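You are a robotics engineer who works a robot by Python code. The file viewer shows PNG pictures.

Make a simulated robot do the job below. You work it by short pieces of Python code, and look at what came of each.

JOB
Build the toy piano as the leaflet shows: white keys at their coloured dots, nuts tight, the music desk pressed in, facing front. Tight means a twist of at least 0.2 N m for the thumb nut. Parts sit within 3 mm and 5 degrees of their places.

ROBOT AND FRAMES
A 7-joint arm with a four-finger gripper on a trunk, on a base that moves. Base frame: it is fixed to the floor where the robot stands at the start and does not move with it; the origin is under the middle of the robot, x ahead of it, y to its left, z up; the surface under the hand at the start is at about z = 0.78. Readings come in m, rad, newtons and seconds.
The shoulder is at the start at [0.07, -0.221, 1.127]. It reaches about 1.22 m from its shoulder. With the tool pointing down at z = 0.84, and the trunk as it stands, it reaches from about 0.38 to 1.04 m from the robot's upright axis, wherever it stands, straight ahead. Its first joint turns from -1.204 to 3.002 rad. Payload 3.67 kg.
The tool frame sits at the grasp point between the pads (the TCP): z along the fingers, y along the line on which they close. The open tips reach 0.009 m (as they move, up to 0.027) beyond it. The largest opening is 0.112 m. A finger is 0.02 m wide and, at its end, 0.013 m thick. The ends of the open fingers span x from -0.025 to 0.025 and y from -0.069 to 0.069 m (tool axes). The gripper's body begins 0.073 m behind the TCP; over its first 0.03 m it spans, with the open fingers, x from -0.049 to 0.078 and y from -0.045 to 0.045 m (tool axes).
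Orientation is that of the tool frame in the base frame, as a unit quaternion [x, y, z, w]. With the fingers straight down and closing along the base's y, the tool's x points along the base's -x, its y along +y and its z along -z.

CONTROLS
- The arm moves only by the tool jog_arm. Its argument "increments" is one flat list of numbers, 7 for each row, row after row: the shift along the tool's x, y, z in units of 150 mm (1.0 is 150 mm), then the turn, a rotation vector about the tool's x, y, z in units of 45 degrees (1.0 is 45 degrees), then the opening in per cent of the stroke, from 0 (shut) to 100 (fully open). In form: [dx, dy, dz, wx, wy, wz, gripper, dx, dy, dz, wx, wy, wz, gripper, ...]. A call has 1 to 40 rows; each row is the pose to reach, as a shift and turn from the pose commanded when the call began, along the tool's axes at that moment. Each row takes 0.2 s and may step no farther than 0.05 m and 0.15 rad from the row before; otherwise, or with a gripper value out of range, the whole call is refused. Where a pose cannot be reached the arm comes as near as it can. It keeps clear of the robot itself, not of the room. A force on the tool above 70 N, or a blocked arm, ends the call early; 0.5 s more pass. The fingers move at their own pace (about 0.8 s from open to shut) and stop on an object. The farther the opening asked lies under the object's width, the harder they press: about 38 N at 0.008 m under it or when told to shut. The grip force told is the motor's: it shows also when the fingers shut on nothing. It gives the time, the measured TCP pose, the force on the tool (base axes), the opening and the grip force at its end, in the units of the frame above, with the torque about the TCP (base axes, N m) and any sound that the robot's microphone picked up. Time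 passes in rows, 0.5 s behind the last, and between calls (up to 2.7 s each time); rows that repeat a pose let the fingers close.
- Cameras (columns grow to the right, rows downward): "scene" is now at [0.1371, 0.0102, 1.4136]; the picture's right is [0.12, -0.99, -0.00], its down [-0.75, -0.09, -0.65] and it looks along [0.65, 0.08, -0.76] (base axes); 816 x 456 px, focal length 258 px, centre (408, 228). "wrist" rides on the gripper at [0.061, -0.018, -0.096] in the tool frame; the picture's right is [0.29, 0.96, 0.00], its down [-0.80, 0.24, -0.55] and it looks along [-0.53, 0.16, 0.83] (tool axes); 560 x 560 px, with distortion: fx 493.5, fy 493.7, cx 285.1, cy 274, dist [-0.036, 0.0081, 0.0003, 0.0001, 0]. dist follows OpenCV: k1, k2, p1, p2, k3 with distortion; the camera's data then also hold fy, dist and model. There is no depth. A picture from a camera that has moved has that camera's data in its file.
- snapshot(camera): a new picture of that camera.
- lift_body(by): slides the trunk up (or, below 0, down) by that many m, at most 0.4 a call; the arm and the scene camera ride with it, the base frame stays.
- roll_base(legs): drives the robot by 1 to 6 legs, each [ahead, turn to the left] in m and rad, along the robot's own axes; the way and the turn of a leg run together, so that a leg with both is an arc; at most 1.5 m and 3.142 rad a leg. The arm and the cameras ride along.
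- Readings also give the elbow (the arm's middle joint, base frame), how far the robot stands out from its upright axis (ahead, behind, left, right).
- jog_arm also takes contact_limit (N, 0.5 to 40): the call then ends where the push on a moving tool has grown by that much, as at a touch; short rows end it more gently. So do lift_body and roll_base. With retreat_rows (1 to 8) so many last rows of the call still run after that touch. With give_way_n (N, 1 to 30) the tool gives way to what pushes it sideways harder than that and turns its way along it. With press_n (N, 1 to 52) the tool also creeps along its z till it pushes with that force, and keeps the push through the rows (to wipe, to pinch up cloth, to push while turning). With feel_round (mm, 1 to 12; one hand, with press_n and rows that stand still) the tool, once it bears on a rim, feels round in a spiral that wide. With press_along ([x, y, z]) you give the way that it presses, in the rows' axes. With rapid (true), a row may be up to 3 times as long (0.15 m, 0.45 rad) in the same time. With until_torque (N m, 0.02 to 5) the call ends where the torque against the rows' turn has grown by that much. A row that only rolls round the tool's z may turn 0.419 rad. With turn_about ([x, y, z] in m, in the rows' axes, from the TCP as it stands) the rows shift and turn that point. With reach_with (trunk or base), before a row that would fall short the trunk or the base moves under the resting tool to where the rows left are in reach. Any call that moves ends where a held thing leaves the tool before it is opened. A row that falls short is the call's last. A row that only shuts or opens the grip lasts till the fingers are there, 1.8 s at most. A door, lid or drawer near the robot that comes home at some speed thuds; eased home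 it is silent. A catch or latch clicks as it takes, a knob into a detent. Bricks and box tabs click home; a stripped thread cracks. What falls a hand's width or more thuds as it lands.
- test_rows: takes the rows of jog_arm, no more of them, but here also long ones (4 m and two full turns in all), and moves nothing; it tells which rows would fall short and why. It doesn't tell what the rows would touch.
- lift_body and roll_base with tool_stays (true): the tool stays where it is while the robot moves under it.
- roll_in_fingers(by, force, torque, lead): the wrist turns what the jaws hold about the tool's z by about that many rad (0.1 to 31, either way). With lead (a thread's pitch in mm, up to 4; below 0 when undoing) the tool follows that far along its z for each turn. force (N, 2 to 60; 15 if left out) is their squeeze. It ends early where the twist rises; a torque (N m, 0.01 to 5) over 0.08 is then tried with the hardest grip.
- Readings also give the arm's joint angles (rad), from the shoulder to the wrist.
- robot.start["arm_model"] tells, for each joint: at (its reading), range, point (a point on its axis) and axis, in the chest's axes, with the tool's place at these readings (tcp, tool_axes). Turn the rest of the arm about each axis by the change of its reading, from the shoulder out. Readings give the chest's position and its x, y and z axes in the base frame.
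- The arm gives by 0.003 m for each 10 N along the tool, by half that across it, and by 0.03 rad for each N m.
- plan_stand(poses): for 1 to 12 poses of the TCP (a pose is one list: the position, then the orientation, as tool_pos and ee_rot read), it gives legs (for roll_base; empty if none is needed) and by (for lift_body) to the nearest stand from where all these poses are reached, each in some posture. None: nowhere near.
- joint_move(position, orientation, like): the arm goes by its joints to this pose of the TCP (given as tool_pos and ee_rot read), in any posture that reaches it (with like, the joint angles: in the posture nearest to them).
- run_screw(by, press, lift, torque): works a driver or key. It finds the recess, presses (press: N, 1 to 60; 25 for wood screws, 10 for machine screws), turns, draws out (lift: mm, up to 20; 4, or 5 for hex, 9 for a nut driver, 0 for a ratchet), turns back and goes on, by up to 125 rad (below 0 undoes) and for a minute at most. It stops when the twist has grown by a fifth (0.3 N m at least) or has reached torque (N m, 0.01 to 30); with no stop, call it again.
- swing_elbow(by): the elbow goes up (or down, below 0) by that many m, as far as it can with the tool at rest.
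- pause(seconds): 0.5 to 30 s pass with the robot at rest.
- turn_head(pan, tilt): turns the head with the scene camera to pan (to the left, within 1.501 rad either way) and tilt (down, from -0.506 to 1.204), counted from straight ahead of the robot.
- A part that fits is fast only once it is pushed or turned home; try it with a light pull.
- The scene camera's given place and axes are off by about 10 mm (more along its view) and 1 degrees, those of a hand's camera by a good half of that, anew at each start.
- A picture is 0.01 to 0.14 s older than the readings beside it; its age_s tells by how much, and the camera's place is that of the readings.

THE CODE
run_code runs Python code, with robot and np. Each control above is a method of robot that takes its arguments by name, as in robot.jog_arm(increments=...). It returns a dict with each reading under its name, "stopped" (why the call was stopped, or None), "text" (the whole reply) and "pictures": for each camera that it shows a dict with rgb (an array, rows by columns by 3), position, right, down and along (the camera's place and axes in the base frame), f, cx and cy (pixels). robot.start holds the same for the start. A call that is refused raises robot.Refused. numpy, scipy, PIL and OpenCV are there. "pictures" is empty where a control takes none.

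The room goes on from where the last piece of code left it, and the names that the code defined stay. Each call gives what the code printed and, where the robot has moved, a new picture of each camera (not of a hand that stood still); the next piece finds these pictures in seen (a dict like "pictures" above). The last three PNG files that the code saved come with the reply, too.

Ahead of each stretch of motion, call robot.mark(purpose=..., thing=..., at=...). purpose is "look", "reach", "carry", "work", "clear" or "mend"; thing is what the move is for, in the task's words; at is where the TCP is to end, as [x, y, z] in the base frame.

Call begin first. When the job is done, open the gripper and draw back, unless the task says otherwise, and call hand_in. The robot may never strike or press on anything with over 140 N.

Request:
begin()

```text
The code runs in /workdir/runs/start0.
time_s: 0.0
tool_pos: [0.5001, 0.2154, 1.1176]
ee_rot: [0.0, 1.0, 0.0, -0.001]
force: [1.5, 0.6, -0.2]
moment: [-0.06, 0.01, 0.0]
gripper_width: 0.1121
gripper_force: 0.1
joint angles: [2.149, 0.147, 1.459, 1.885, 2.115, 1.389, -1.487]
elbow: [0.5054, -0.2613, 1.4092]
trunk travel left (down, up): [-0.575, 0.265]
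robot x, y, heading: [0.0024, -0.0016, -0.003]
stands out: [0.598, 0.28, 0.3, 0.335]
chest position: [-0.0002, -0.0002, 1.1268]
chest axes: [[1.0, 0.0, -0.0002], [0.0, 1.0, 0.0001], [0.0002, -0.0001, 1.0]]
head pan, tilt: [0.119, 0.859]
at 0 s; pictures: scene, wrist
```

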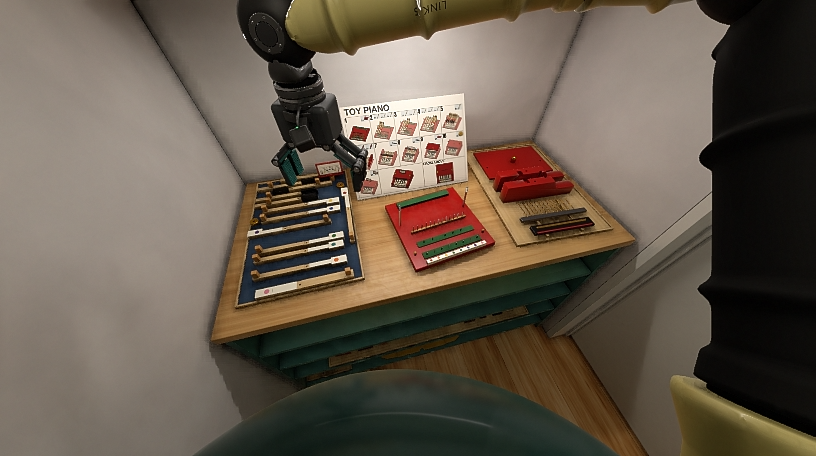

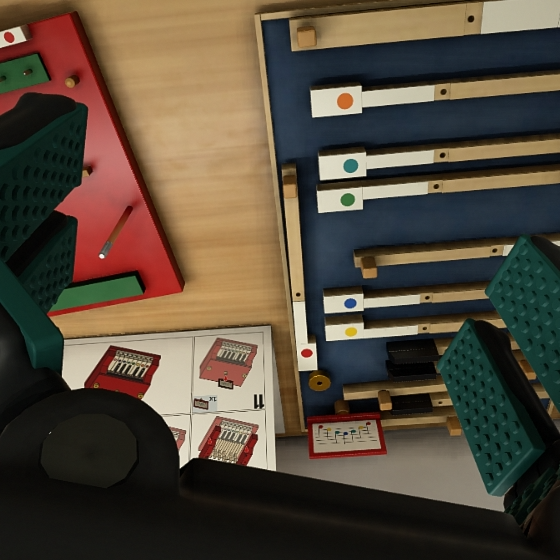

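```python
from PIL import Image
import cv2, json
print(robot.start.keys())
print(robot.start['arm_model'])
for k,p in robot.start['pictures'].items():
    print(k,{a:b for a,b in p.items() if a!='rgb'})
def crop(img,box,s,name):
    im=Image.fromarray(img).crop(box)
    im=im.resize((int(im.width*s),int(im.height*s)),Image.LANCZOS); im.save(name)
sc=robot.start['pictures']['scene']['rgb']
crop(sc,(330,85,480,205),8,'a.png')
crop(sc,(370,130,640,280),5,'b.png')
crop(sc,(220,150,380,320),7,'c.png')
```

```text
dict_keys(['stopped', 'text', 'time_s', 'tool_pos', 'ee_rot', 'force', 'moment', 'gripper_width', 'gripper_force', 'joint angles', 'elbow', 'trunk travel left (down, up)', 'robot x, y, heading', 'stands out', 'chest position', 'chest axes', 'head pan, tilt', 'pictures', 'arm_model'])
{'at': [2.14902, 0.14713, 1.45857, 1.88496, 2.11551, 1.38928, -1.48737], 'range': [[-1.15192, 2.96706], [-0.40143, 2.56563], [-2.56563, 2.56563], [0.03491, 2.51327], [-2.86234, 2.86234], [-2.00713, 2.00713], [-3.00197, 3.00197]], 'point': [[0.0698, -0.136, 0.0001], [0.0698, -0.2213, 0.0001], [0.199, -0.2442, 0.0845], [0.5072, -0.2615, 0.2808], [0.5255, -0.105, 0.2717], [0.4988, 0.2149, 0.2127], [0.4989, 0.2149, 0.1577]], 'axis': [[0.0, -1.0, 0.0001], [0.5467, -0.0001, -0.8374], [0.8283, -0.1464, 0.5408], [-0.5295, 0.1109, 0.841], [-0.0818, 0.9801, -0.1808], [-0.9965, -0.0832, -0.0003], [0.0003, -0.0001, -1.0]], 'slides': [False, False, False, False, False, False, False], 'tcp': [0.4989, 0.2149, -0.0088], 'tool_axes': [[-1.0, 0.0001, -0.0003], [0.0001, 1.0, -0.0001], [0.0003, -0.0001, -1.0]]}
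scene {'position': array([0.1371, 0.0102, 1.4136]), 'right': array([ 1.189e-01, -9.929e-01, -2.000e-04]), 'down': array([-0.7522, -0.0899, -0.6528]), 'along': array([ 0.6482,  0.0777, -0.7575]), 'f': 258.1, 'cx': 408.0, 'cy': 228.0, 'age_s': 0.035}
wrist {'position': array([0.4375, 0.1966, 1.2124]), 'right': array([-2.854e-01,  9.584e-01, -7.000e-04]), 'down': array([0.7984, 0.2382, 0.5531]), 'along': array([ 0.5303,  0.1573, -0.8331]), 'f': 493.5, 'cx': 285.1, 'cy': 274.0, 'fy': 493.7, 'dist': array([-0.036 ,  0.0081,  0.0003,  0.0001,  0.    ]), 'model': 'radial', 'age_s': 0.048}
at 0 s; pictures: a.png, b.png, c.png
```

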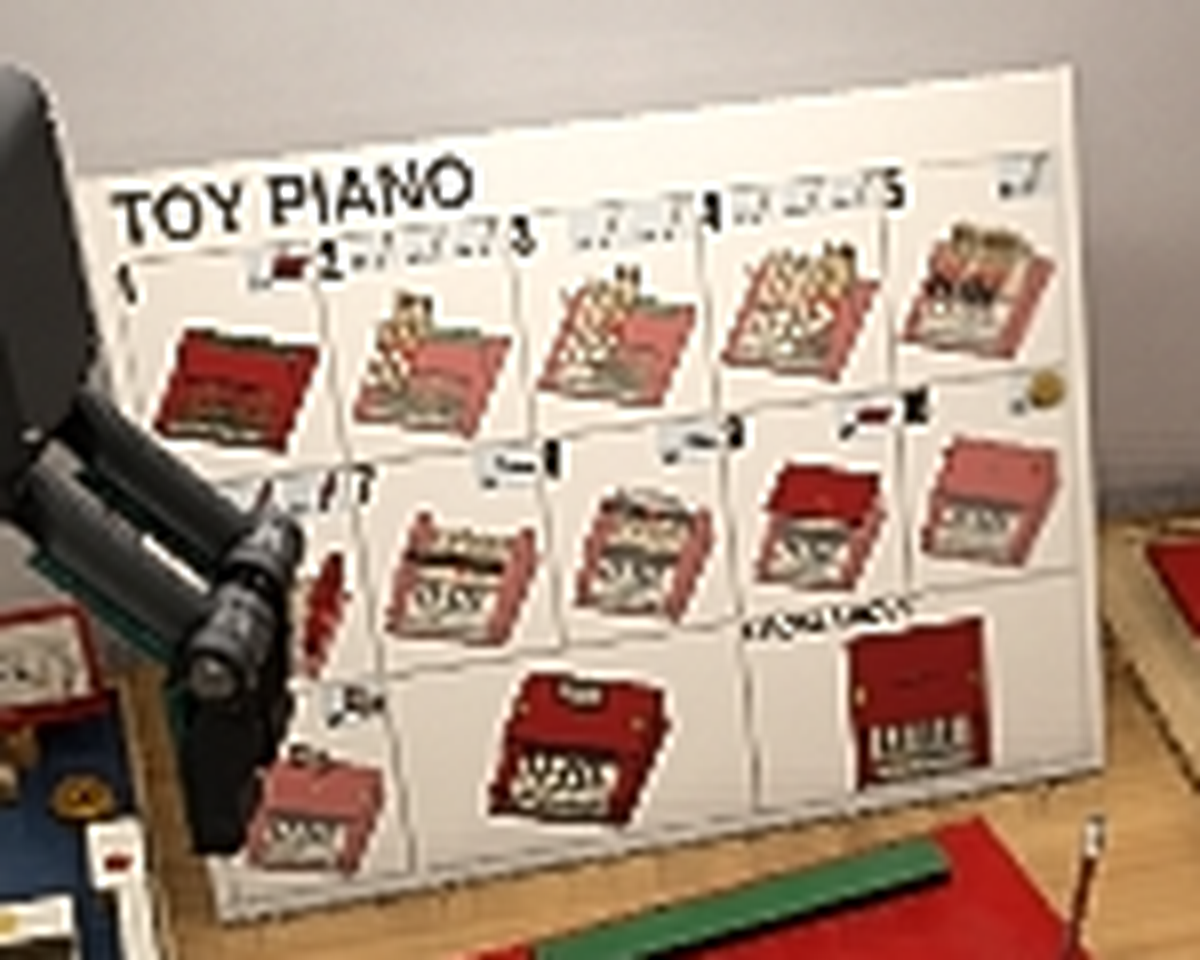

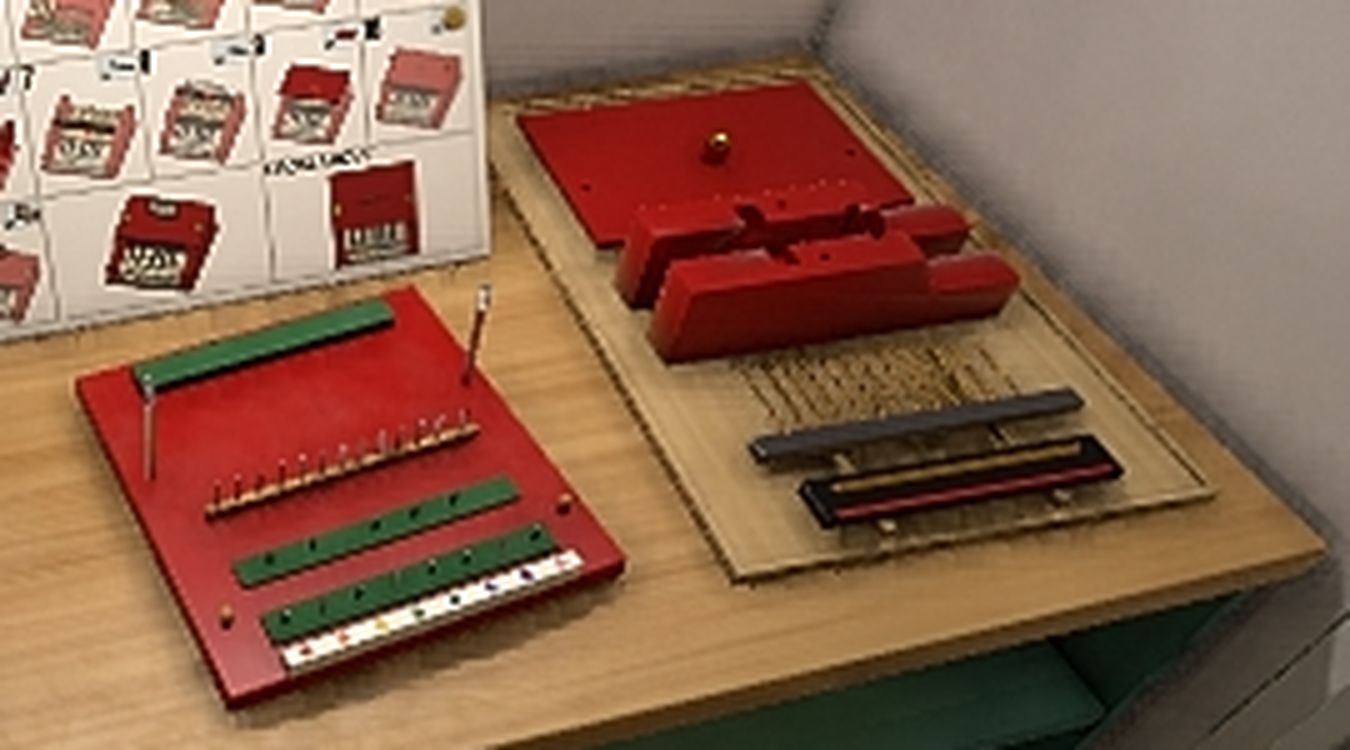

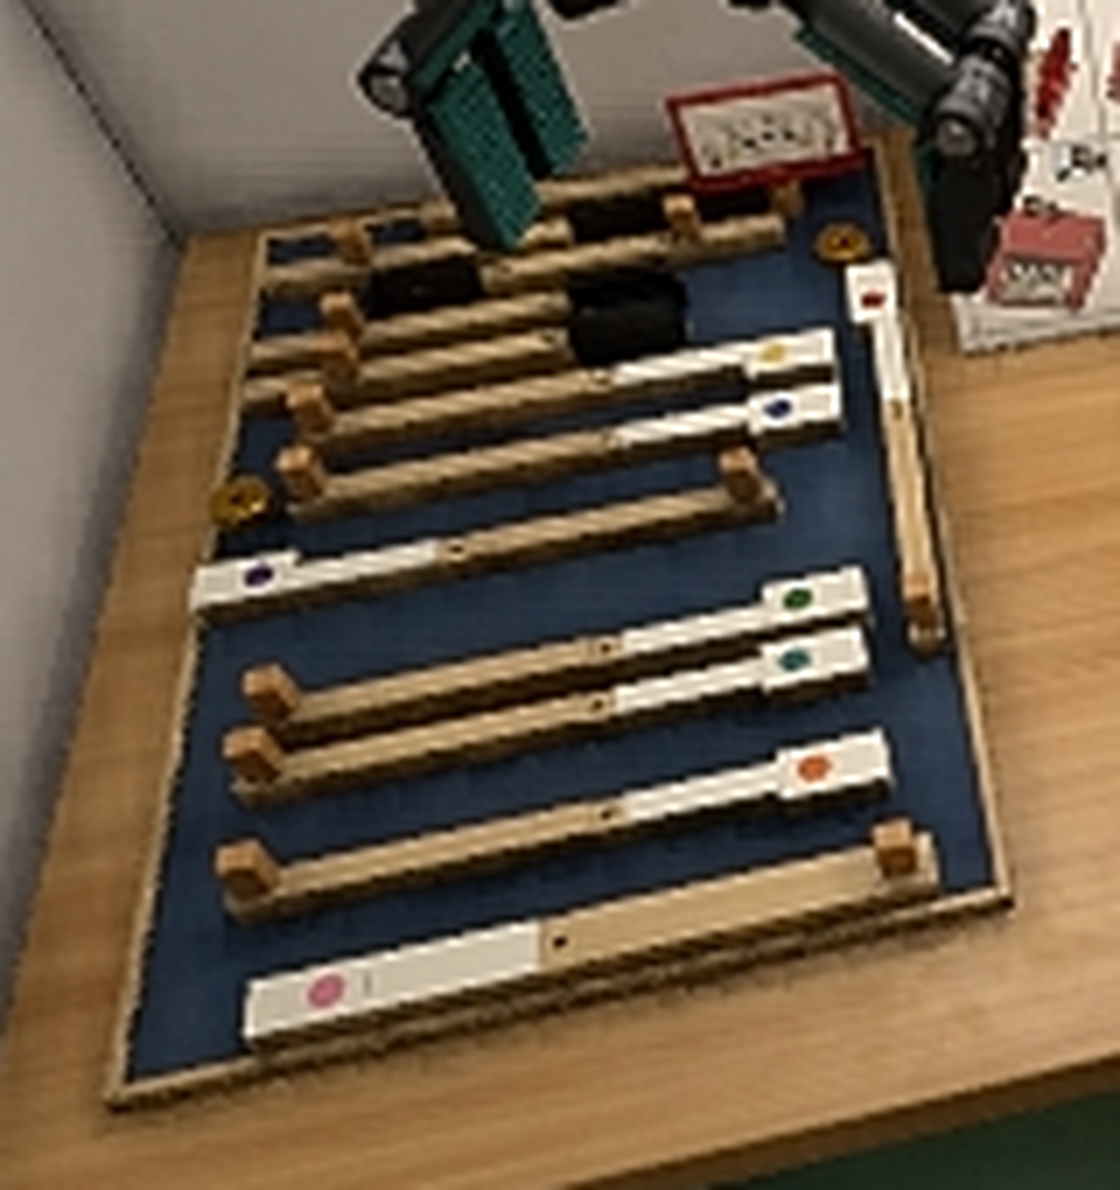

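```python
from scipy.spatial.transform import Rotation as Rot
np.set_printoptions(precision=4,suppress=True,linewidth=160)
def ray(p,u,v):
    if 'dist' in p:
        K=np.array([[p['f'],0,p['cx']],[0,p['fy'],p['cy']],[0,0,1]])
        xy=cv2.undistortPoints(np.array([[[u,v]]],float),K,np.array(p['dist']))[0,0]
    else: xy=np.array([(u-p['cx'])/p['f'],(v-p['cy'])/p['f']])
    d=xy[0]*np.array(p['right'])+xy[1]*np.array(p['down'])+np.array(p['along'])
    return np.array(p['position']),d/np.linalg.norm(d)
def onz(p,u,v,z):
    o,d=ray(p,u,v); return o+d*(z-o[2])/d[2]
def proj(p,X):
    X=np.atleast_2d(X)-np.array(p['position'])
    x=X@np.array(p['right']);y=X@np.array(p['down']);z=X@np.array(p['along'])
    x=x/z;y=y/z
    if 'dist' in p:
        k1,k2,p1,p2,k3=p['dist'];r2=x*x+y*y;c=1+k1*r2+k2*r2*r2+k3*r2**3
        x,y=x*c+2*p1*x*y+p2*(r2+2*x*x), y*c+p1*(r2+2*y*y)+2*p2*x*y
        return np.stack([p['f']*x+p['cx'],p['fy']*y+p['cy']],1)
    return np.stack([p['f']*x+p['cx'],p['f']*y+p['cy']],1)
def tri(obs):
    A=np.zeros((3,3));b=np.zeros(3)
    for p,u,v in obs:
        o,d=ray(p,u,v);M=np.eye(3)-np.outer(d,d);A+=M;b+=M@o
    X=np.linalg.solve(A,b)
    return X,[proj(p,X)[0]-[u,v] for p,u,v in obs]
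S0=robot.start['pictures']['scene'];W0=robot.start['pictures']['wrist']
for n,(u,v) in dict(tblFL=(211,342),tblFR=(636,243),tblBL=(246,183),tblBR=(534,141),baseFL=(416,271),baseFR=(495,244),baseBL=(385,206),baseBR=(453,187),leafBL=(357,200),leafBR=(468,181),trayLFL=(235,307),trayLFR=(364,279),trayLBR=(345,170),trayRFL=(517,246),trayRFR=(613,229)).items():
    print(n,onz(S0,u,v,0.78))
print(tri([(S0,385,206),(W0,184,290)]))
print(tri([(S0,364,279),(W0,256,15)]))
print(tri([(S0,357,200),(W0,270,326)]))
print(tri([(S0,336.3,259.7),(W0,345,101)]))
print(tri([(S0,344.7,192.7),(W0,306,353)]))
crop(W0['rgb'],(0,0,560,560),2.2,'a.png')
```

```text
tblFL [0.2736 0.4924 0.78  ]
tblFR [ 0.7021 -0.6306  0.78  ]
tblBL [0.8309 0.7157 0.78  ]
tblBR [ 1.2684 -0.4338  0.78  ]
baseFL [0.5222 0.0336 0.78  ]
baseFR [ 0.6465 -0.1983  0.78  ]
baseBL [0.7706 0.1671 0.78  ]
baseBR [ 0.9011 -0.0684  0.78  ]
leafBL [0.7888 0.2719 0.78  ]
leafBR [ 0.9435 -0.1255  0.78  ]
trayLFL [0.361 0.484 0.78 ]
trayLFR [0.4797 0.174  0.78  ]
trayLBR [0.9548 0.3632 0.78  ]
trayRFL [ 0.6467 -0.2643  0.78  ]
trayRFR [ 0.7536 -0.5826  0.78  ]
(array([0.7877, 0.1755, 0.7562]), [array([-0.9925,  1.2291]), array([-3.8295,  3.4708])])
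(array([0.4898, 0.1829, 0.7573]), [array([-1.2015,  0.5534]), array([-4.3085,  1.4764])])
(array([0.8087, 0.2841, 0.7562]), [array([-0.8942,  0.7923]), array([-3.0985,  2.1927])])
(array([0.5292, 0.2723, 0.7824]), [array([-1.5068,  0.3964]), array([-5.1578,  0.9849])])
(array([0.8213, 0.3317, 0.7756]), [array([-1.1755,  0.8413]), array([-3.9206,  2.2929])])
at 0 s; pictures: a.png
```

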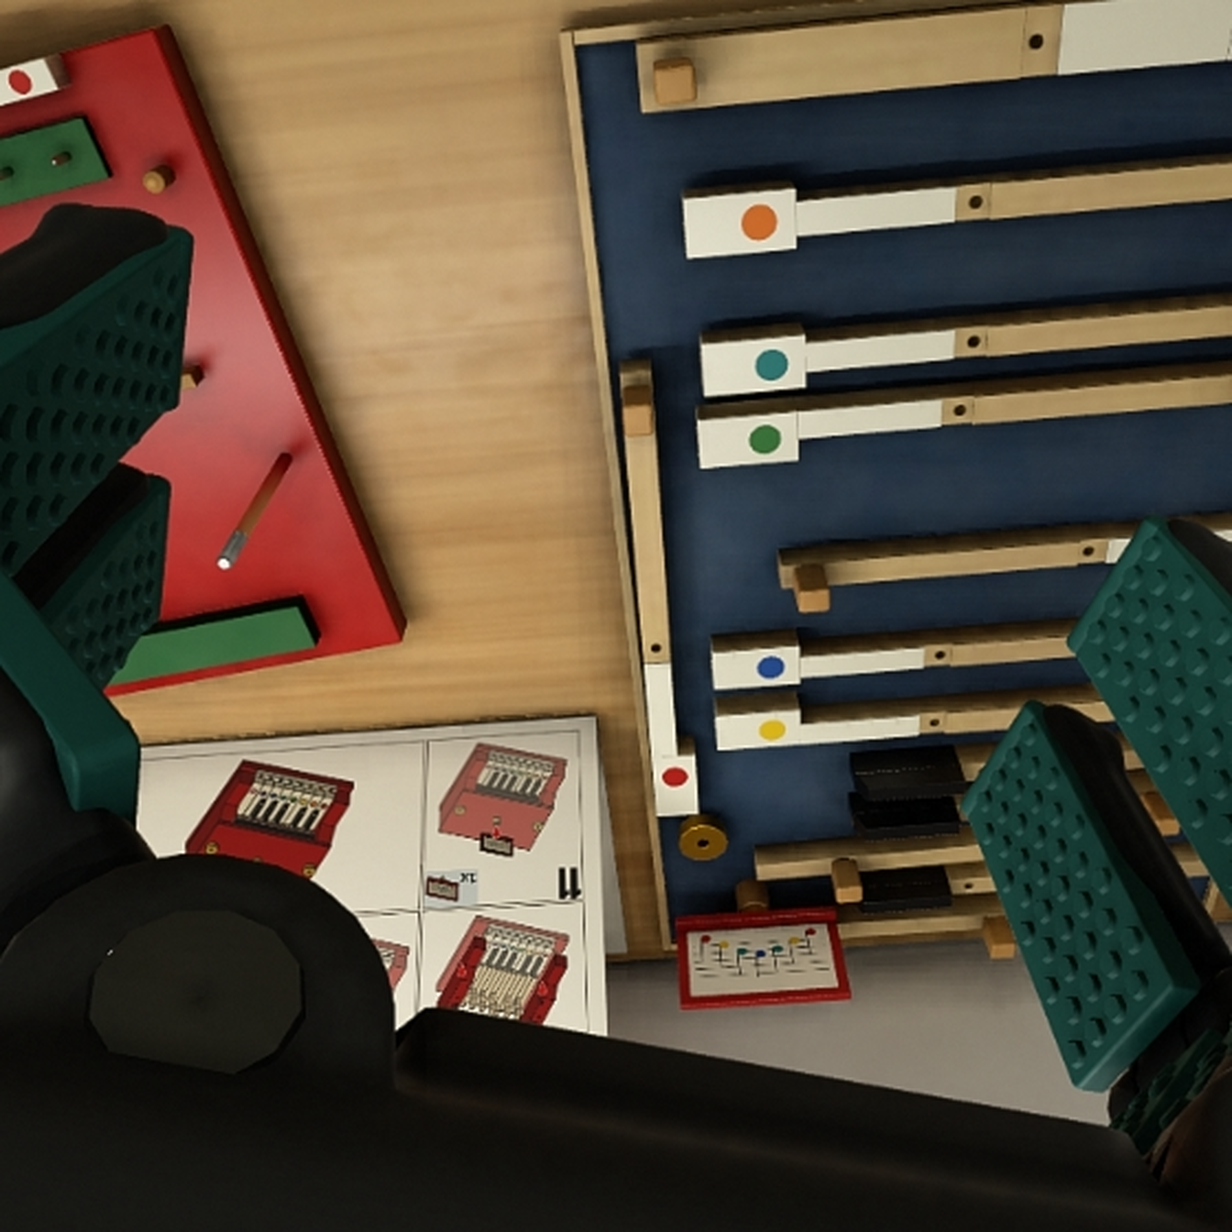

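```python
def Rdown(yaw):
    # tool down; yaw=0: tool x = -base x, camera on the near side looking along +x
    return Rot.from_euler('z',yaw).as_matrix()@np.diag([-1.,1,-1])
def q(R): return Rot.from_matrix(R).as_quat()
D=np.pi/180
pts=dict(desk=(328,171),bk1=(275,183),bk2=(300,178),pink=(295,286),lid=(513,162),fall=(562,229),cheek=(538,189),nutL=(254,222),nutR=(340,185),piano=(440,230))
poses=[]
for n,(u,v) in pts.items():
    X=onz(S0,u,v,0.785);print(n,X, Rot.from_euler('z',-21*D).apply(X))
    for yaw in ([111,-69] if n in('bk2',) else [21]):
        poses.append(list(X)+list(q(Rdown(yaw*D))))
r=robot.plan_stand(poses=poses);print(r['text'])
```

```text
desk [0.934  0.4256 0.785 ] [1.0245 0.0627 0.785 ]
bk1 [0.8385 0.6011 0.785 ] [0.9982 0.2607 0.785 ]
bk2 [0.8785 0.5189 0.785 ] [1.0061 0.1696 0.785 ]
pink [0.4341 0.3524 0.785 ] [0.5315 0.1735 0.785 ]
lid [ 1.0831 -0.3125  0.785 ] [ 0.8992 -0.6799  0.785 ]
fall [ 0.7294 -0.4157  0.785 ] [ 0.5319 -0.6495  0.785 ]
cheek [ 0.921  -0.3798  0.785 ] [ 0.7237 -0.6846  0.785 ]
nutL [0.6408 0.5795 0.785 ] [0.8059 0.3114 0.785 ]
nutR [0.8563 0.3535 0.785 ] [0.9261 0.0231 0.785 ]
piano [ 0.6788 -0.0278  0.785 ] [ 0.6237 -0.2692  0.785 ]
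legs: [[0.075, 0.0], [0.0, 1.047]]
by: 0.0
at 0 s; pictures: scene, wrist
```

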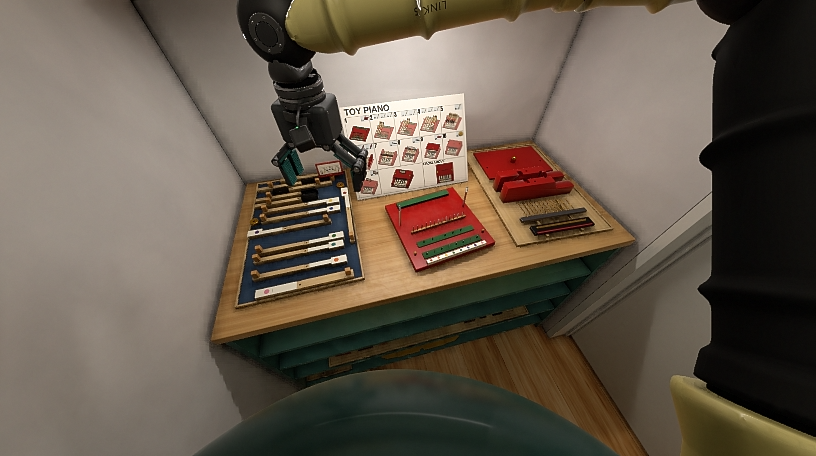

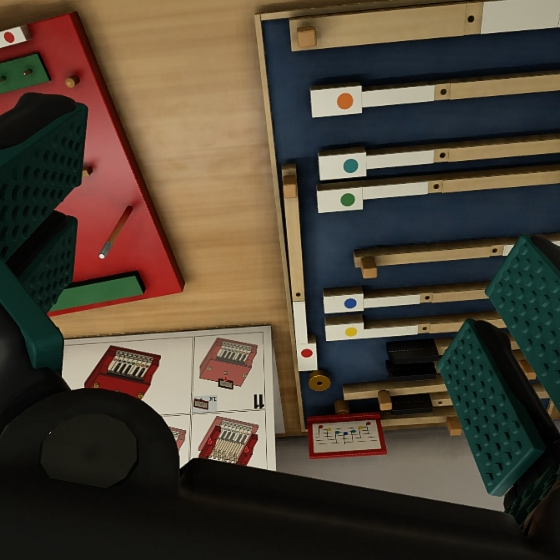

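```python
robot.mark(purpose="reach",thing="toy piano parts (stand in reach of both trays)",at=[0.5,0.215,1.118])
r=robot.roll_base(legs=[[0.055,0.52]],tool_stays=True);print(r['text'])
r=robot.turn_head(pan=-0.42,tilt=0.88);print(r['text'])
```

```text
time_s: 5.4
tool_pos: [0.5002, 0.2151, 1.1178]
ee_rot: [-0.001, 1.0, 0.0, -0.002]
force: [-0.2, -0.2, -0.4]
moment: [-0.01, 0.01, 0.0]
gripper_width: 0.1121
gripper_force: 0.1
joint angles: [2.271, 0.674, 1.323, 2.246, 2.126, 1.412, -1.164]
elbow: [0.6588, -0.2396, 1.3944]
trunk travel left (down, up): [-0.575, 0.265]
robot x, y, heading: [0.0517, 0.0173, 0.518]
stands out: [0.545, 0.28, 0.3, 0.604]
chest position: [0.0525, 0.0146, 1.1266]
chest axes: [[0.8681, 0.4963, -0.0001], [-0.4963, 0.8681, 0.0003], [0.0002, -0.0002, 1.0]]
head pan, tilt: [0.119, 0.859]
time_s: 6.8
tool_pos: [0.5003, 0.2151, 1.1178]
ee_rot: [-0.001, 1.0, 0.0, -0.002]
force: [-0.1, 0.5, -0.8]
moment: [0.01, -0.04, 0.0]
gripper_width: 0.1121
gripper_force: 0.1
joint angles: [2.271, 0.674, 1.323, 2.246, 2.126, 1.412, -1.164]
elbow: [0.6588, -0.2396, 1.3944]
trunk travel left (down, up): [-0.575, 0.265]
robot x, y, heading: [0.0517, 0.0173, 0.518]
stands out: [0.545, 0.28, 0.3, 0.604]
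chest position: [0.0526, 0.0145, 1.1266]
chest axes: [[0.8681, 0.4964, -0.0002], [-0.4964, 0.8681, 0.0004], [0.0003, -0.0002, 1.0]]
head pan, tilt: [-0.421, 0.88]
at 7 s; pictures: scene, wrist
```

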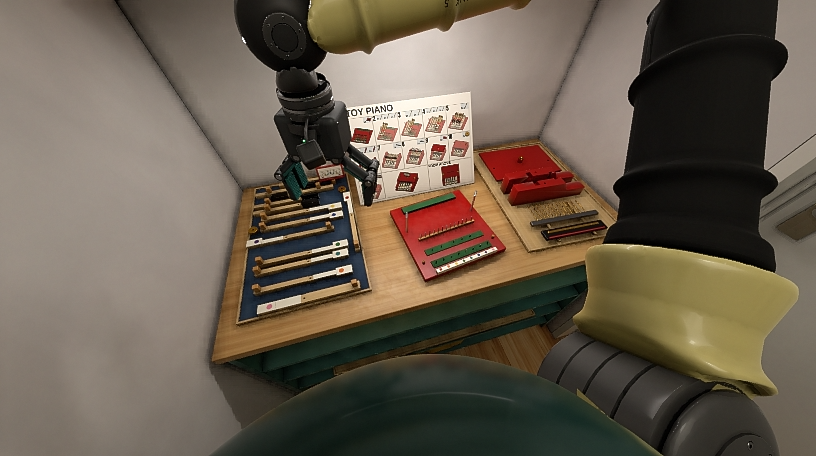

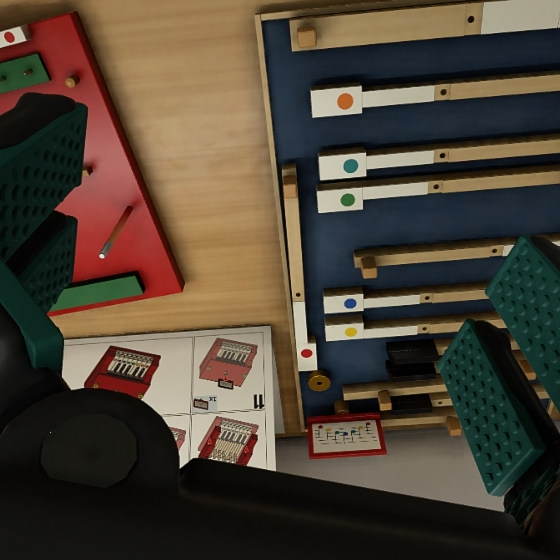

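```python
from scipy.spatial.transform import Slerp
from scipy.optimize import least_squares
import pickle
S1=seen['scene']
last=r
print({k:v for k,v in r.items() if k not in('text','pictures')})
W1=robot.snapshot(camera='wrist')
print(W1.keys(), W1['text'])
W1=W1['pictures']['wrist']
print({a:b for a,b in W1.items() if a!='rgb'})
print({a:b for a,b in S1.items() if a!='rgb'})
def camR(p):
    M=np.stack([p['right'],p['down'],p['along']],1); U,_,Vt=np.linalg.svd(M); return U@Vt
def pose_of(r): return np.array(r['tool_pos']),Rot.from_quat(r['ee_rot']).as_matrix()
for rr,pp in((robot.start,W0),(r,W1)):
    p,R=pose_of(rr); print(R.T@(pp['position']-p)); print((R.T@camR(pp)).T)
AM=robot.start['arm_model']
def fk(qj,chest_p,chest_R):
    T=np.eye(4); pts=[]
    for i in range(7):
        a=np.array(AM['axis'][i]);a=a/np.linalg.norm(a);pt=np.array(AM['point'][i])
        pts.append((T@np.r_[pt,1])[:3])
        Ri=Rot.from_rotvec(a*(qj[i]-AM['at'][i])).as_matrix()
        Ti=np.eye(4);Ti[:3,:3]=Ri;Ti[:3,3]=pt-Ri@pt;T=T@Ti
    p=(T@np.r_[AM['tcp'],1])[:3];R=T[:3,:3]@np.array(AM['tool_axes']).T
    return chest_p+chest_R@p,chest_R@R,[chest_p+chest_R@x for x in pts]
print(fk(r['joint angles'],np.array(r['chest position']),np.array(r['chest axes']).T))
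```

```text
{'stopped': None, 'time_s': 6.8, 'tool_pos': [0.5003, 0.2151, 1.1178], 'ee_rot': [-0.001, 1.0, 0.0, -0.002], 'force': [-0.1, 0.5, -0.8], 'moment': [0.01, -0.04, 0.0], 'gripper_width': 0.1121, 'gripper_force': 0.1, 'joint angles': [2.271, 0.674, 1.323, 2.246, 2.126, 1.412, -1.164], 'elbow': [0.6588, -0.2396, 1.3944], 'trunk travel left (down, up)': [-0.575, 0.265], 'robot x, y, heading': [0.0517, 0.0173, 0.518], 'stands out': [0.545, 0.28, 0.3, 0.604], 'chest position': [0.0526, 0.0145, 1.1266], 'chest axes': [[0.8681, 0.4964, -0.0002], [-0.4964, 0.8681, 0.0004], [0.0003, -0.0002, 1.0]], 'head pan, tilt': [-0.421, 0.88]}
dict_keys(['stopped', 'text', 'taken', 'pictures']) taken
{'position': array([0.4378, 0.1962, 1.2126]), 'right': array([-0.2864,  0.9581, -0.0001]), 'down': array([0.7986, 0.2388, 0.5525]), 'along': array([ 0.5294,  0.1581, -0.8335]), 'f': 493.5, 'cx': 285.1, 'cy': 274.0, 'fy': 493.7, 'dist': array([-0.036 ,  0.0081,  0.0003,  0.0001,  0.    ]), 'model': 'radial', 'age_s': 0.039}
{'position': array([0.182 , 0.0467, 1.4118]), 'right': array([ 0.099 , -0.9951, -0.0003]), 'down': array([-0.7672, -0.0761, -0.6369]), 'along': array([ 0.6337,  0.0632, -0.771 ]), 'f': 258.1, 'cx': 408.0, 'cy': 228.0, 'age_s': 0.025}
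[ 0.0628 -0.0188 -0.0947]
[[ 0.2854  0.9584  0.0013]
 [-0.7972  0.2382 -0.5547]
 [-0.5319  0.1573  0.8321]]
[ 0.0629 -0.0188 -0.0945]
[[ 0.2845  0.9587  0.0013]
 [-0.7968  0.2372 -0.5557]
 [-0.533   0.1571  0.8314]]
(array([0.4992, 0.2155, 1.1181]), array([[-1.    ,  0.0002, -0.0019],
       [ 0.0002,  1.    ,  0.0009],
       [ 0.002 ,  0.001 , -1.    ]]), [array([ 0.1807, -0.0689,  1.1266]), array([ 0.223 , -0.143 ,  1.1266]), array([ 0.3523, -0.1813,  1.2051]), array([ 0.6598, -0.2352,  1.3957]), array([ 0.6272, -0.0808,  1.3907]), array([0.4996, 0.2152, 1.3396]), array([0.4996, 0.2153, 1.2846])])
at 7 s; pictures: none, as the robot has not moved
```

```python
F0=np.diag([-1.,1,-1])
def Rof(yaw,pitch=0,roll=0): return Rot.from_euler('ZYX',[yaw,-pitch,roll]).as_matrix()@F0
def ypr(R,near):
    y,p,r_=Rot.from_matrix(R@F0).as_euler('ZYX'); y+=2*np.pi*np.round((near-y)/(2*np.pi)); return np.array([y,-p,r_])
ST=dict(yaw=0.0,grip=100.0,last=last)
LOG=[]
Ttc=np.array([0.06285,-0.0188,-0.0946]);Rtc=(pose_of(robot.start)[1].T@camR(W0)+pose_of(last)[1].T@camR(W1))/2
U,_,Vt=np.linalg.svd(Rtc);Rtc=U@Vt
def simcam(p,R):
    Rc=R@Rtc;d=dict(W1);d.update(position=np.array(p)+R@Ttc,right=Rc[:,0],down=Rc[:,1],along=Rc[:,2]);return d
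def cur():
    p,R=pose_of(ST['last']);return np.r_[p,ypr(R,ST['yaw']),ST['grip']]
def wp(p,yaw,pitch=0,roll=0,g=None): return np.r_[p,yaw*D,pitch*D,roll*D,np.nan if g is None else g]
def plan(wps,v=0.04,w=0.13,blend=0.05,s0=None,acc=2.5):
    P=[cur() if s0 is None else s0]
    for x in wps:
        x=np.array(x,float)
        if np.isnan(x[6]): x[6]=P[-1][6]
        P.append(x)
    def cost(a,b): return max(np.linalg.norm(b[:3]-a[:3])/v,np.linalg.norm(b[3:6]-a[3:6])/w,1e-6)
    dense=[P[0]]
    for i in range(1,len(P)):
        if i<len(P)-1:
            bl=blend[i-1] if isinstance(blend,(list,tuple)) else blend
            fa=min(0.5,bl/v/cost(P[i-1],P[i]));fb=min(0.5,bl/v/cost(P[i],P[i+1]))
            A=P[i]+(P[i-1]-P[i])*fa;B=P[i]+(P[i+1]-P[i])*fb
            s=dense[-1]
            dense+=[s+(A-s)*t for t in np.linspace(0,1,30)[1:]]
            dense+=[(1-t)**2*A+2*t*(1-t)*P[i]+t*t*B for t in np.linspace(0,1,30)[1:]]
        else:
            s=dense[-1];dense+=[s+(P[i]-s)*t for t in np.linspace(0,1,30)[1:]]
    dense=np.array(dense)
    s=np.r_[0,np.cumsum([cost(a,b) for a,b in zip(dense[:-1],dense[1:])])];L=s[-1]
    ta=min(acc,np.sqrt(L*acc));T=L+acc if L>acc else 2*ta
    n=max(1,int(np.ceil(T-0.3)))
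    tt=np.linspace(0,T,400);vel=np.minimum(np.minimum(tt,T-tt)/acc,1);ss=np.cumsum(vel);ss=ss/ss[-1]*L
    sk=np.interp(np.arange(1,n+1)/n*T,tt,ss)
    return np.stack([np.interp(sk,s,dense[:,j]) for j in range(7)],1)
def rows_of(states,s0):
    R0=Rof(*s0[3:6]);out=[]
    for s in states:
        out+=list(R0.T@(s[:3]-s0[:3])/0.15)+list(Rot.from_matrix(R0.T@Rof(*s[3:6])).as_rotvec()/(np.pi/4))+[float(np.clip(s[6],0,100))]
    return [float(x) for x in out]
def note(r,tag=None):
    ST['last']=r;ST['yaw']=ypr(pose_of(r)[1],ST['yaw'])[0]
    if r.get('pictures'):
        LOG.append(dict(tag=tag,r={k:v for k,v in r.items() if k!='pictures'},**r['pictures']))
def brief(r):
    c=cur()
    print(f"[{len(LOG)-1}] t={r['time_s']} pos={c[:3]} ypr={np.round(c[3:6]/D,2)} F={r['force']} M={r['moment']} w={r['gripper_width']} gf={r['gripper_force']} q={r['joint angles']} elb={r['elbow']} chz={r['chest position'][2]} stop={r['stopped']}")
    known=('time_s','tool_pos','ee_rot','force','moment','gripper_width','gripper_force','joint angles','elbow','trunk travel','robot x','stands out','chest','head pan')
    for l in r['text'].split('\n'):
        if not l.startswith(known): print('   >',l)
def run(states,tag=None,s0=None,**kw):
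    s0=cur() if s0 is None else s0
    states=np.array(states)
    for i in range(0,len(states),40):
        ch=states[i:i+40]
        r=robot.jog_arm(increments=rows_of(ch,s0),**kw)
        if not r['stopped']: ST['yaw']=ch[-1][3]
        ST['grip']=ch[-1][6];note(r,tag);s0=ch[-1]
        if r['stopped']: break
    ST['cmd']=s0.copy();brief(r);return r
def go(wps,tag=None,v=0.04,w=0.13,blend=0.05,hold=0,s0=None,**kw):
    st=plan(wps,v,w,blend,s0=s0)
    if hold: st=np.vstack([st]+[st[-1:]]*hold)
    return run(st,tag,s0=s0,**kw)
def test(wps,**k):
    st=plan(wps,**k); idx=np.unique(np.linspace(0,len(st)-1,min(40,len(st))).round().astype(int))
    r=robot.test_rows(increments=rows_of(st[idx],cur()));print(len(st),r['text']);return r
TA=21*D
def TB(X,Y,z): return np.array([X*np.cos(TA)-Y*np.sin(TA),X*np.sin(TA)+Y*np.cos(TA),z])
print(tri([(S0,464,93),(S1,470.5,91.5)]));print(tri([(S0,468,181),(S1,474,183)]))
BL=np.array([0.809,0.284,0.76]);BR=onz(S0,468,181,0.76)
# top right corner assuming it lies in the plane through BR normal to the bottom edge
e=(BL-BR)/np.linalg.norm(BL-BR);o,d=ray(S0,464,93);TR=o+d*((BR-o)@e)/(d@e);TL=TR+BL-BR
print(BL,BR,TR,TL,np.linalg.norm(BL-BR),np.linalg.norm(TR-BR))
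for P_,y,pt in((TB(0.69,-0.135,1.05),4,25),(TB(0.69,-0.355,1.05),4,25)):
    c=simcam(P_,Rof(y*D,pt*D));print(c['position'],c['along']);print(proj(c,[BL,BR,TR,TL,(BL+BR)/2,(TL+TR)/2]))
```

```text
(array([ 1.0836, -0.0701,  1.0441]), [array([-0.0532,  0.1348]), array([ 0.106 , -0.1487])])
(array([ 0.946 , -0.1253,  0.7769]), [array([-0.1748,  0.2011]), array([ 0.222 , -0.2147])])
[0.809 0.284 0.76 ] [ 0.9689 -0.1297  0.76  ] [ 1.1158 -0.073   1.0321] [0.9559 0.3408 1.0321] 0.4435719556825547 0.3143818187442962
[0.5972 0.0957 1.1092] [ 0.8211  0.215  -0.5288]
[[469.4786  99.1162]
 [-32.4183  76.8754]
 [-71.1455 423.967 ]
 [440.1649 488.6474]
 [203.9807  85.8109]
 [168.9766 455.9605]]
[ 0.676  -0.1097  1.1092] [ 0.8211  0.215  -0.5288]
[[751.9959 116.9927]
 [202.0541  86.2253]
 [167.0544 455.8315]
 [729.9419 520.4467]
 [467.0819  99.503 ]
 [437.7366 488.494 ]]
at 7 s; pictures: none, as the robot has not moved
```

```python
A=wp(TB(0.72,-0.125,1.05),4,33)
c=simcam(A[:3],Rof(*A[3:6]));print(proj(c,[BL,BR,TR,TL,(BL+BR)/2,(TL+TR)/2]))
t=test([A])
LOG.append(dict(tag='start',r={k:v for k,v in robot.start.items() if k!='pictures'},scene=S0,wrist=W0))
LOG.append(dict(tag='rolled',r={k:v for k,v in last.items() if k!='pictures'},scene=S1,wrist=W1))
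robot.mark(purpose="look",thing="leaflet",at=list(A[:3]))
r=go([A],'leafL')
Image.fromarray(LOG[-1]['wrist']['rgb'][::-1,::-1]).resize((1400,1400),Image.LANCZOS).save('a.png')
```

```text
[[497.7544   8.3756]
 [-60.8476 -19.1706]
 [-76.1235 351.7066]
 [437.7203 431.8076]
 [197.0715  -8.9951]
 [161.9813 389.976 ]]
9 every row is in reach
[1] t=8.9 pos=[0.717  0.141  1.0505] ypr=[ 3.77 33.03  0.2 ] F=[0.0, 0.5, 0.4] M=[-0.01, 0.01, 0.02] w=0.1121 gf=0.0 q=[2.272, 0.878, 1.035, 2.299, 1.344, 1.435, -1.318] elb=[0.6575, -0.3313, 1.3432] chz=1.1264 stop=None
   > joints allow a turn about the tool's z of: [4.363, -1.745]
at 9 s; pictures: scene, wrist, a.png
```

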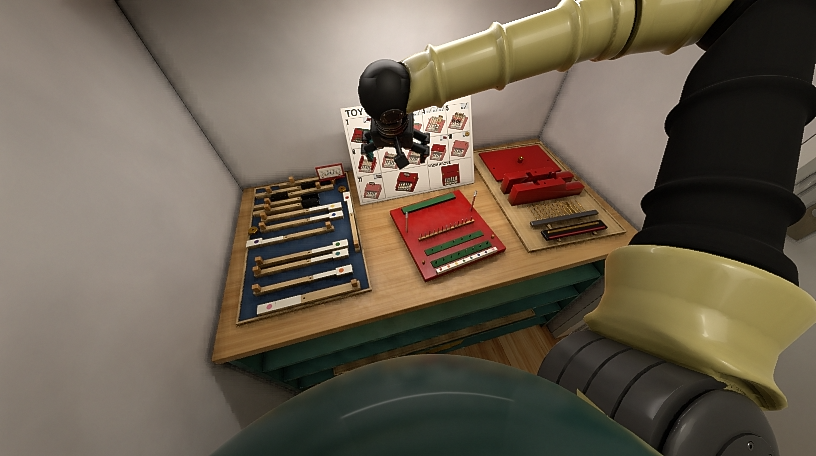

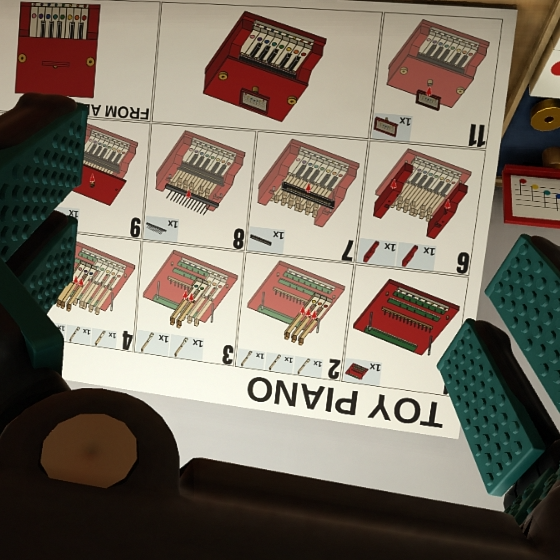

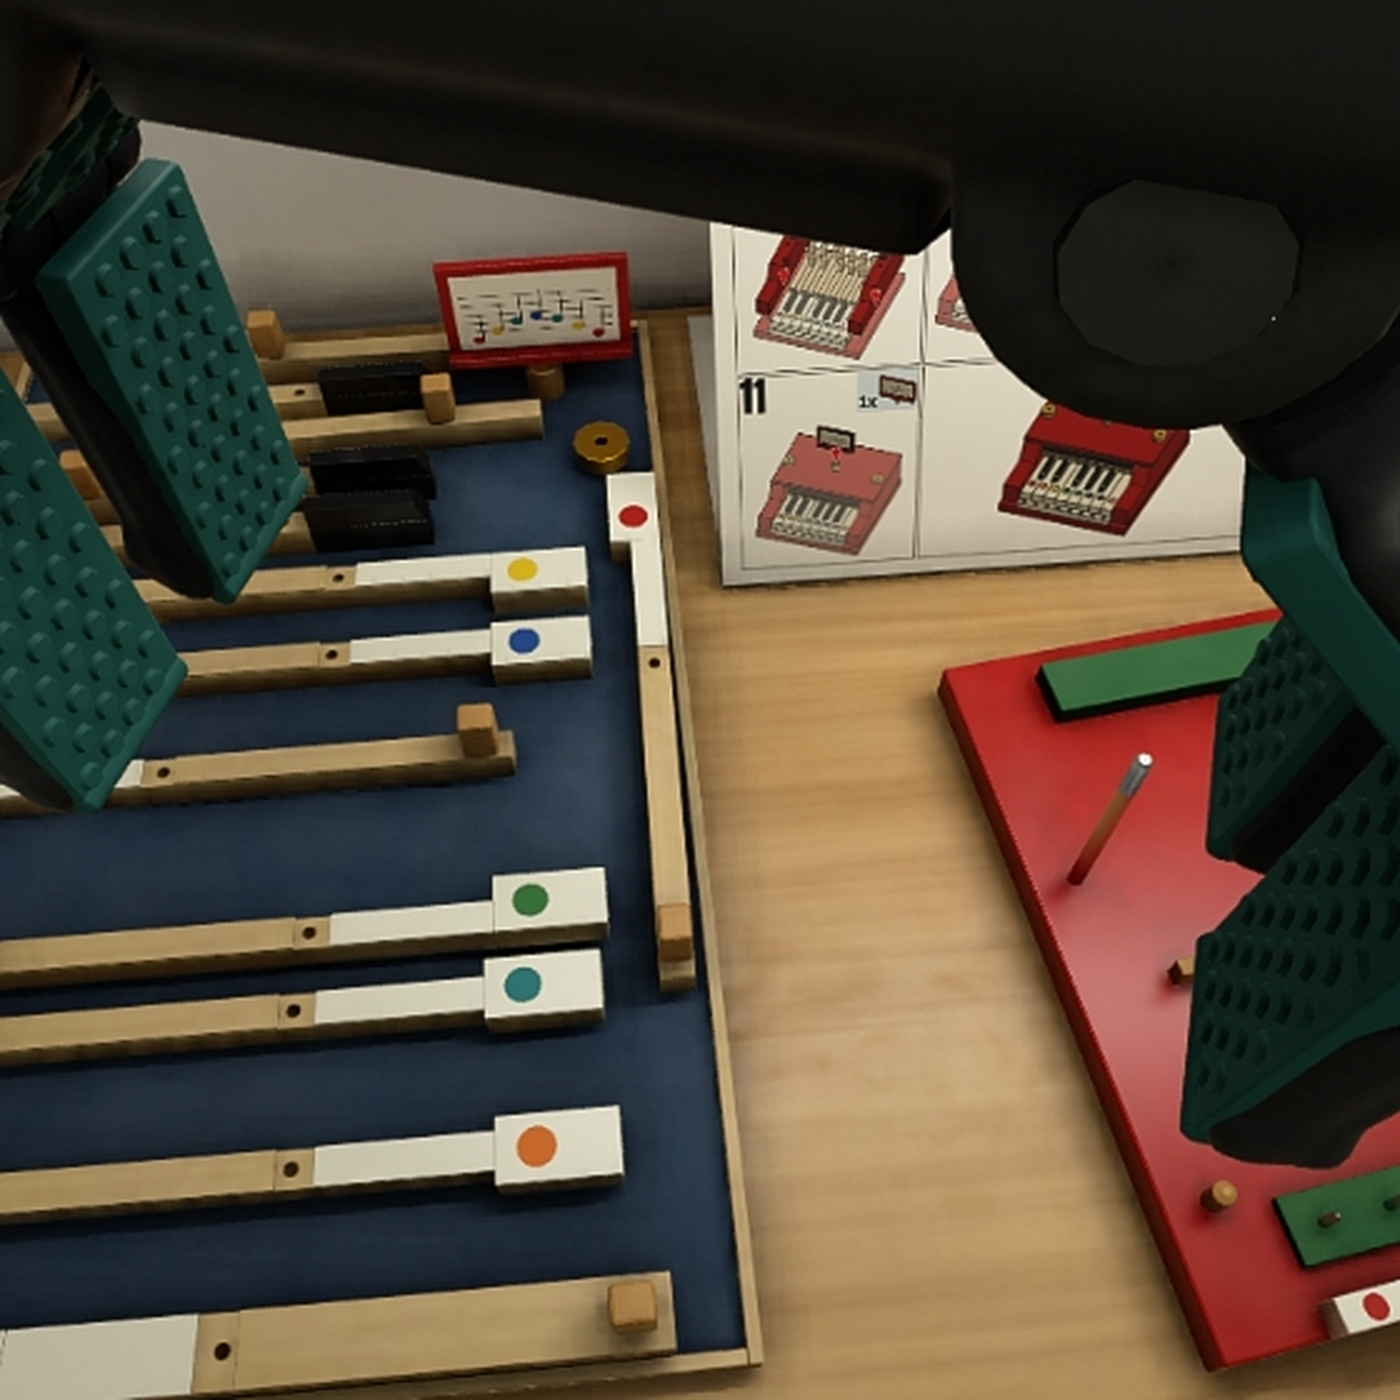

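```python
def snap(tag=None,scene=True):
    e=dict(tag=tag,r={k:v for k,v in ST['last'].items() if k!='pictures'},cmd=ST.get('cmd'))
    e['wrist']=robot.snapshot(camera='wrist')['pictures']['wrist']
    if scene: e['scene']=robot.snapshot(camera='scene')['pictures']['scene']
    LOG.append(e);print('snap',len(LOG)-1,tag);return e
e=snap('leafL')
im=e['wrist']['rgb'][::-1,::-1]
crop(im,(70,170,330,320),6,'a.png')
crop(im,(70,280,330,440),6,'b.png')
crop(im,(290,150,520,440),4.5,'c.png')
```

```text
snap 2 leafL
at 9 s; pictures: a.png, b.png, c.png
```

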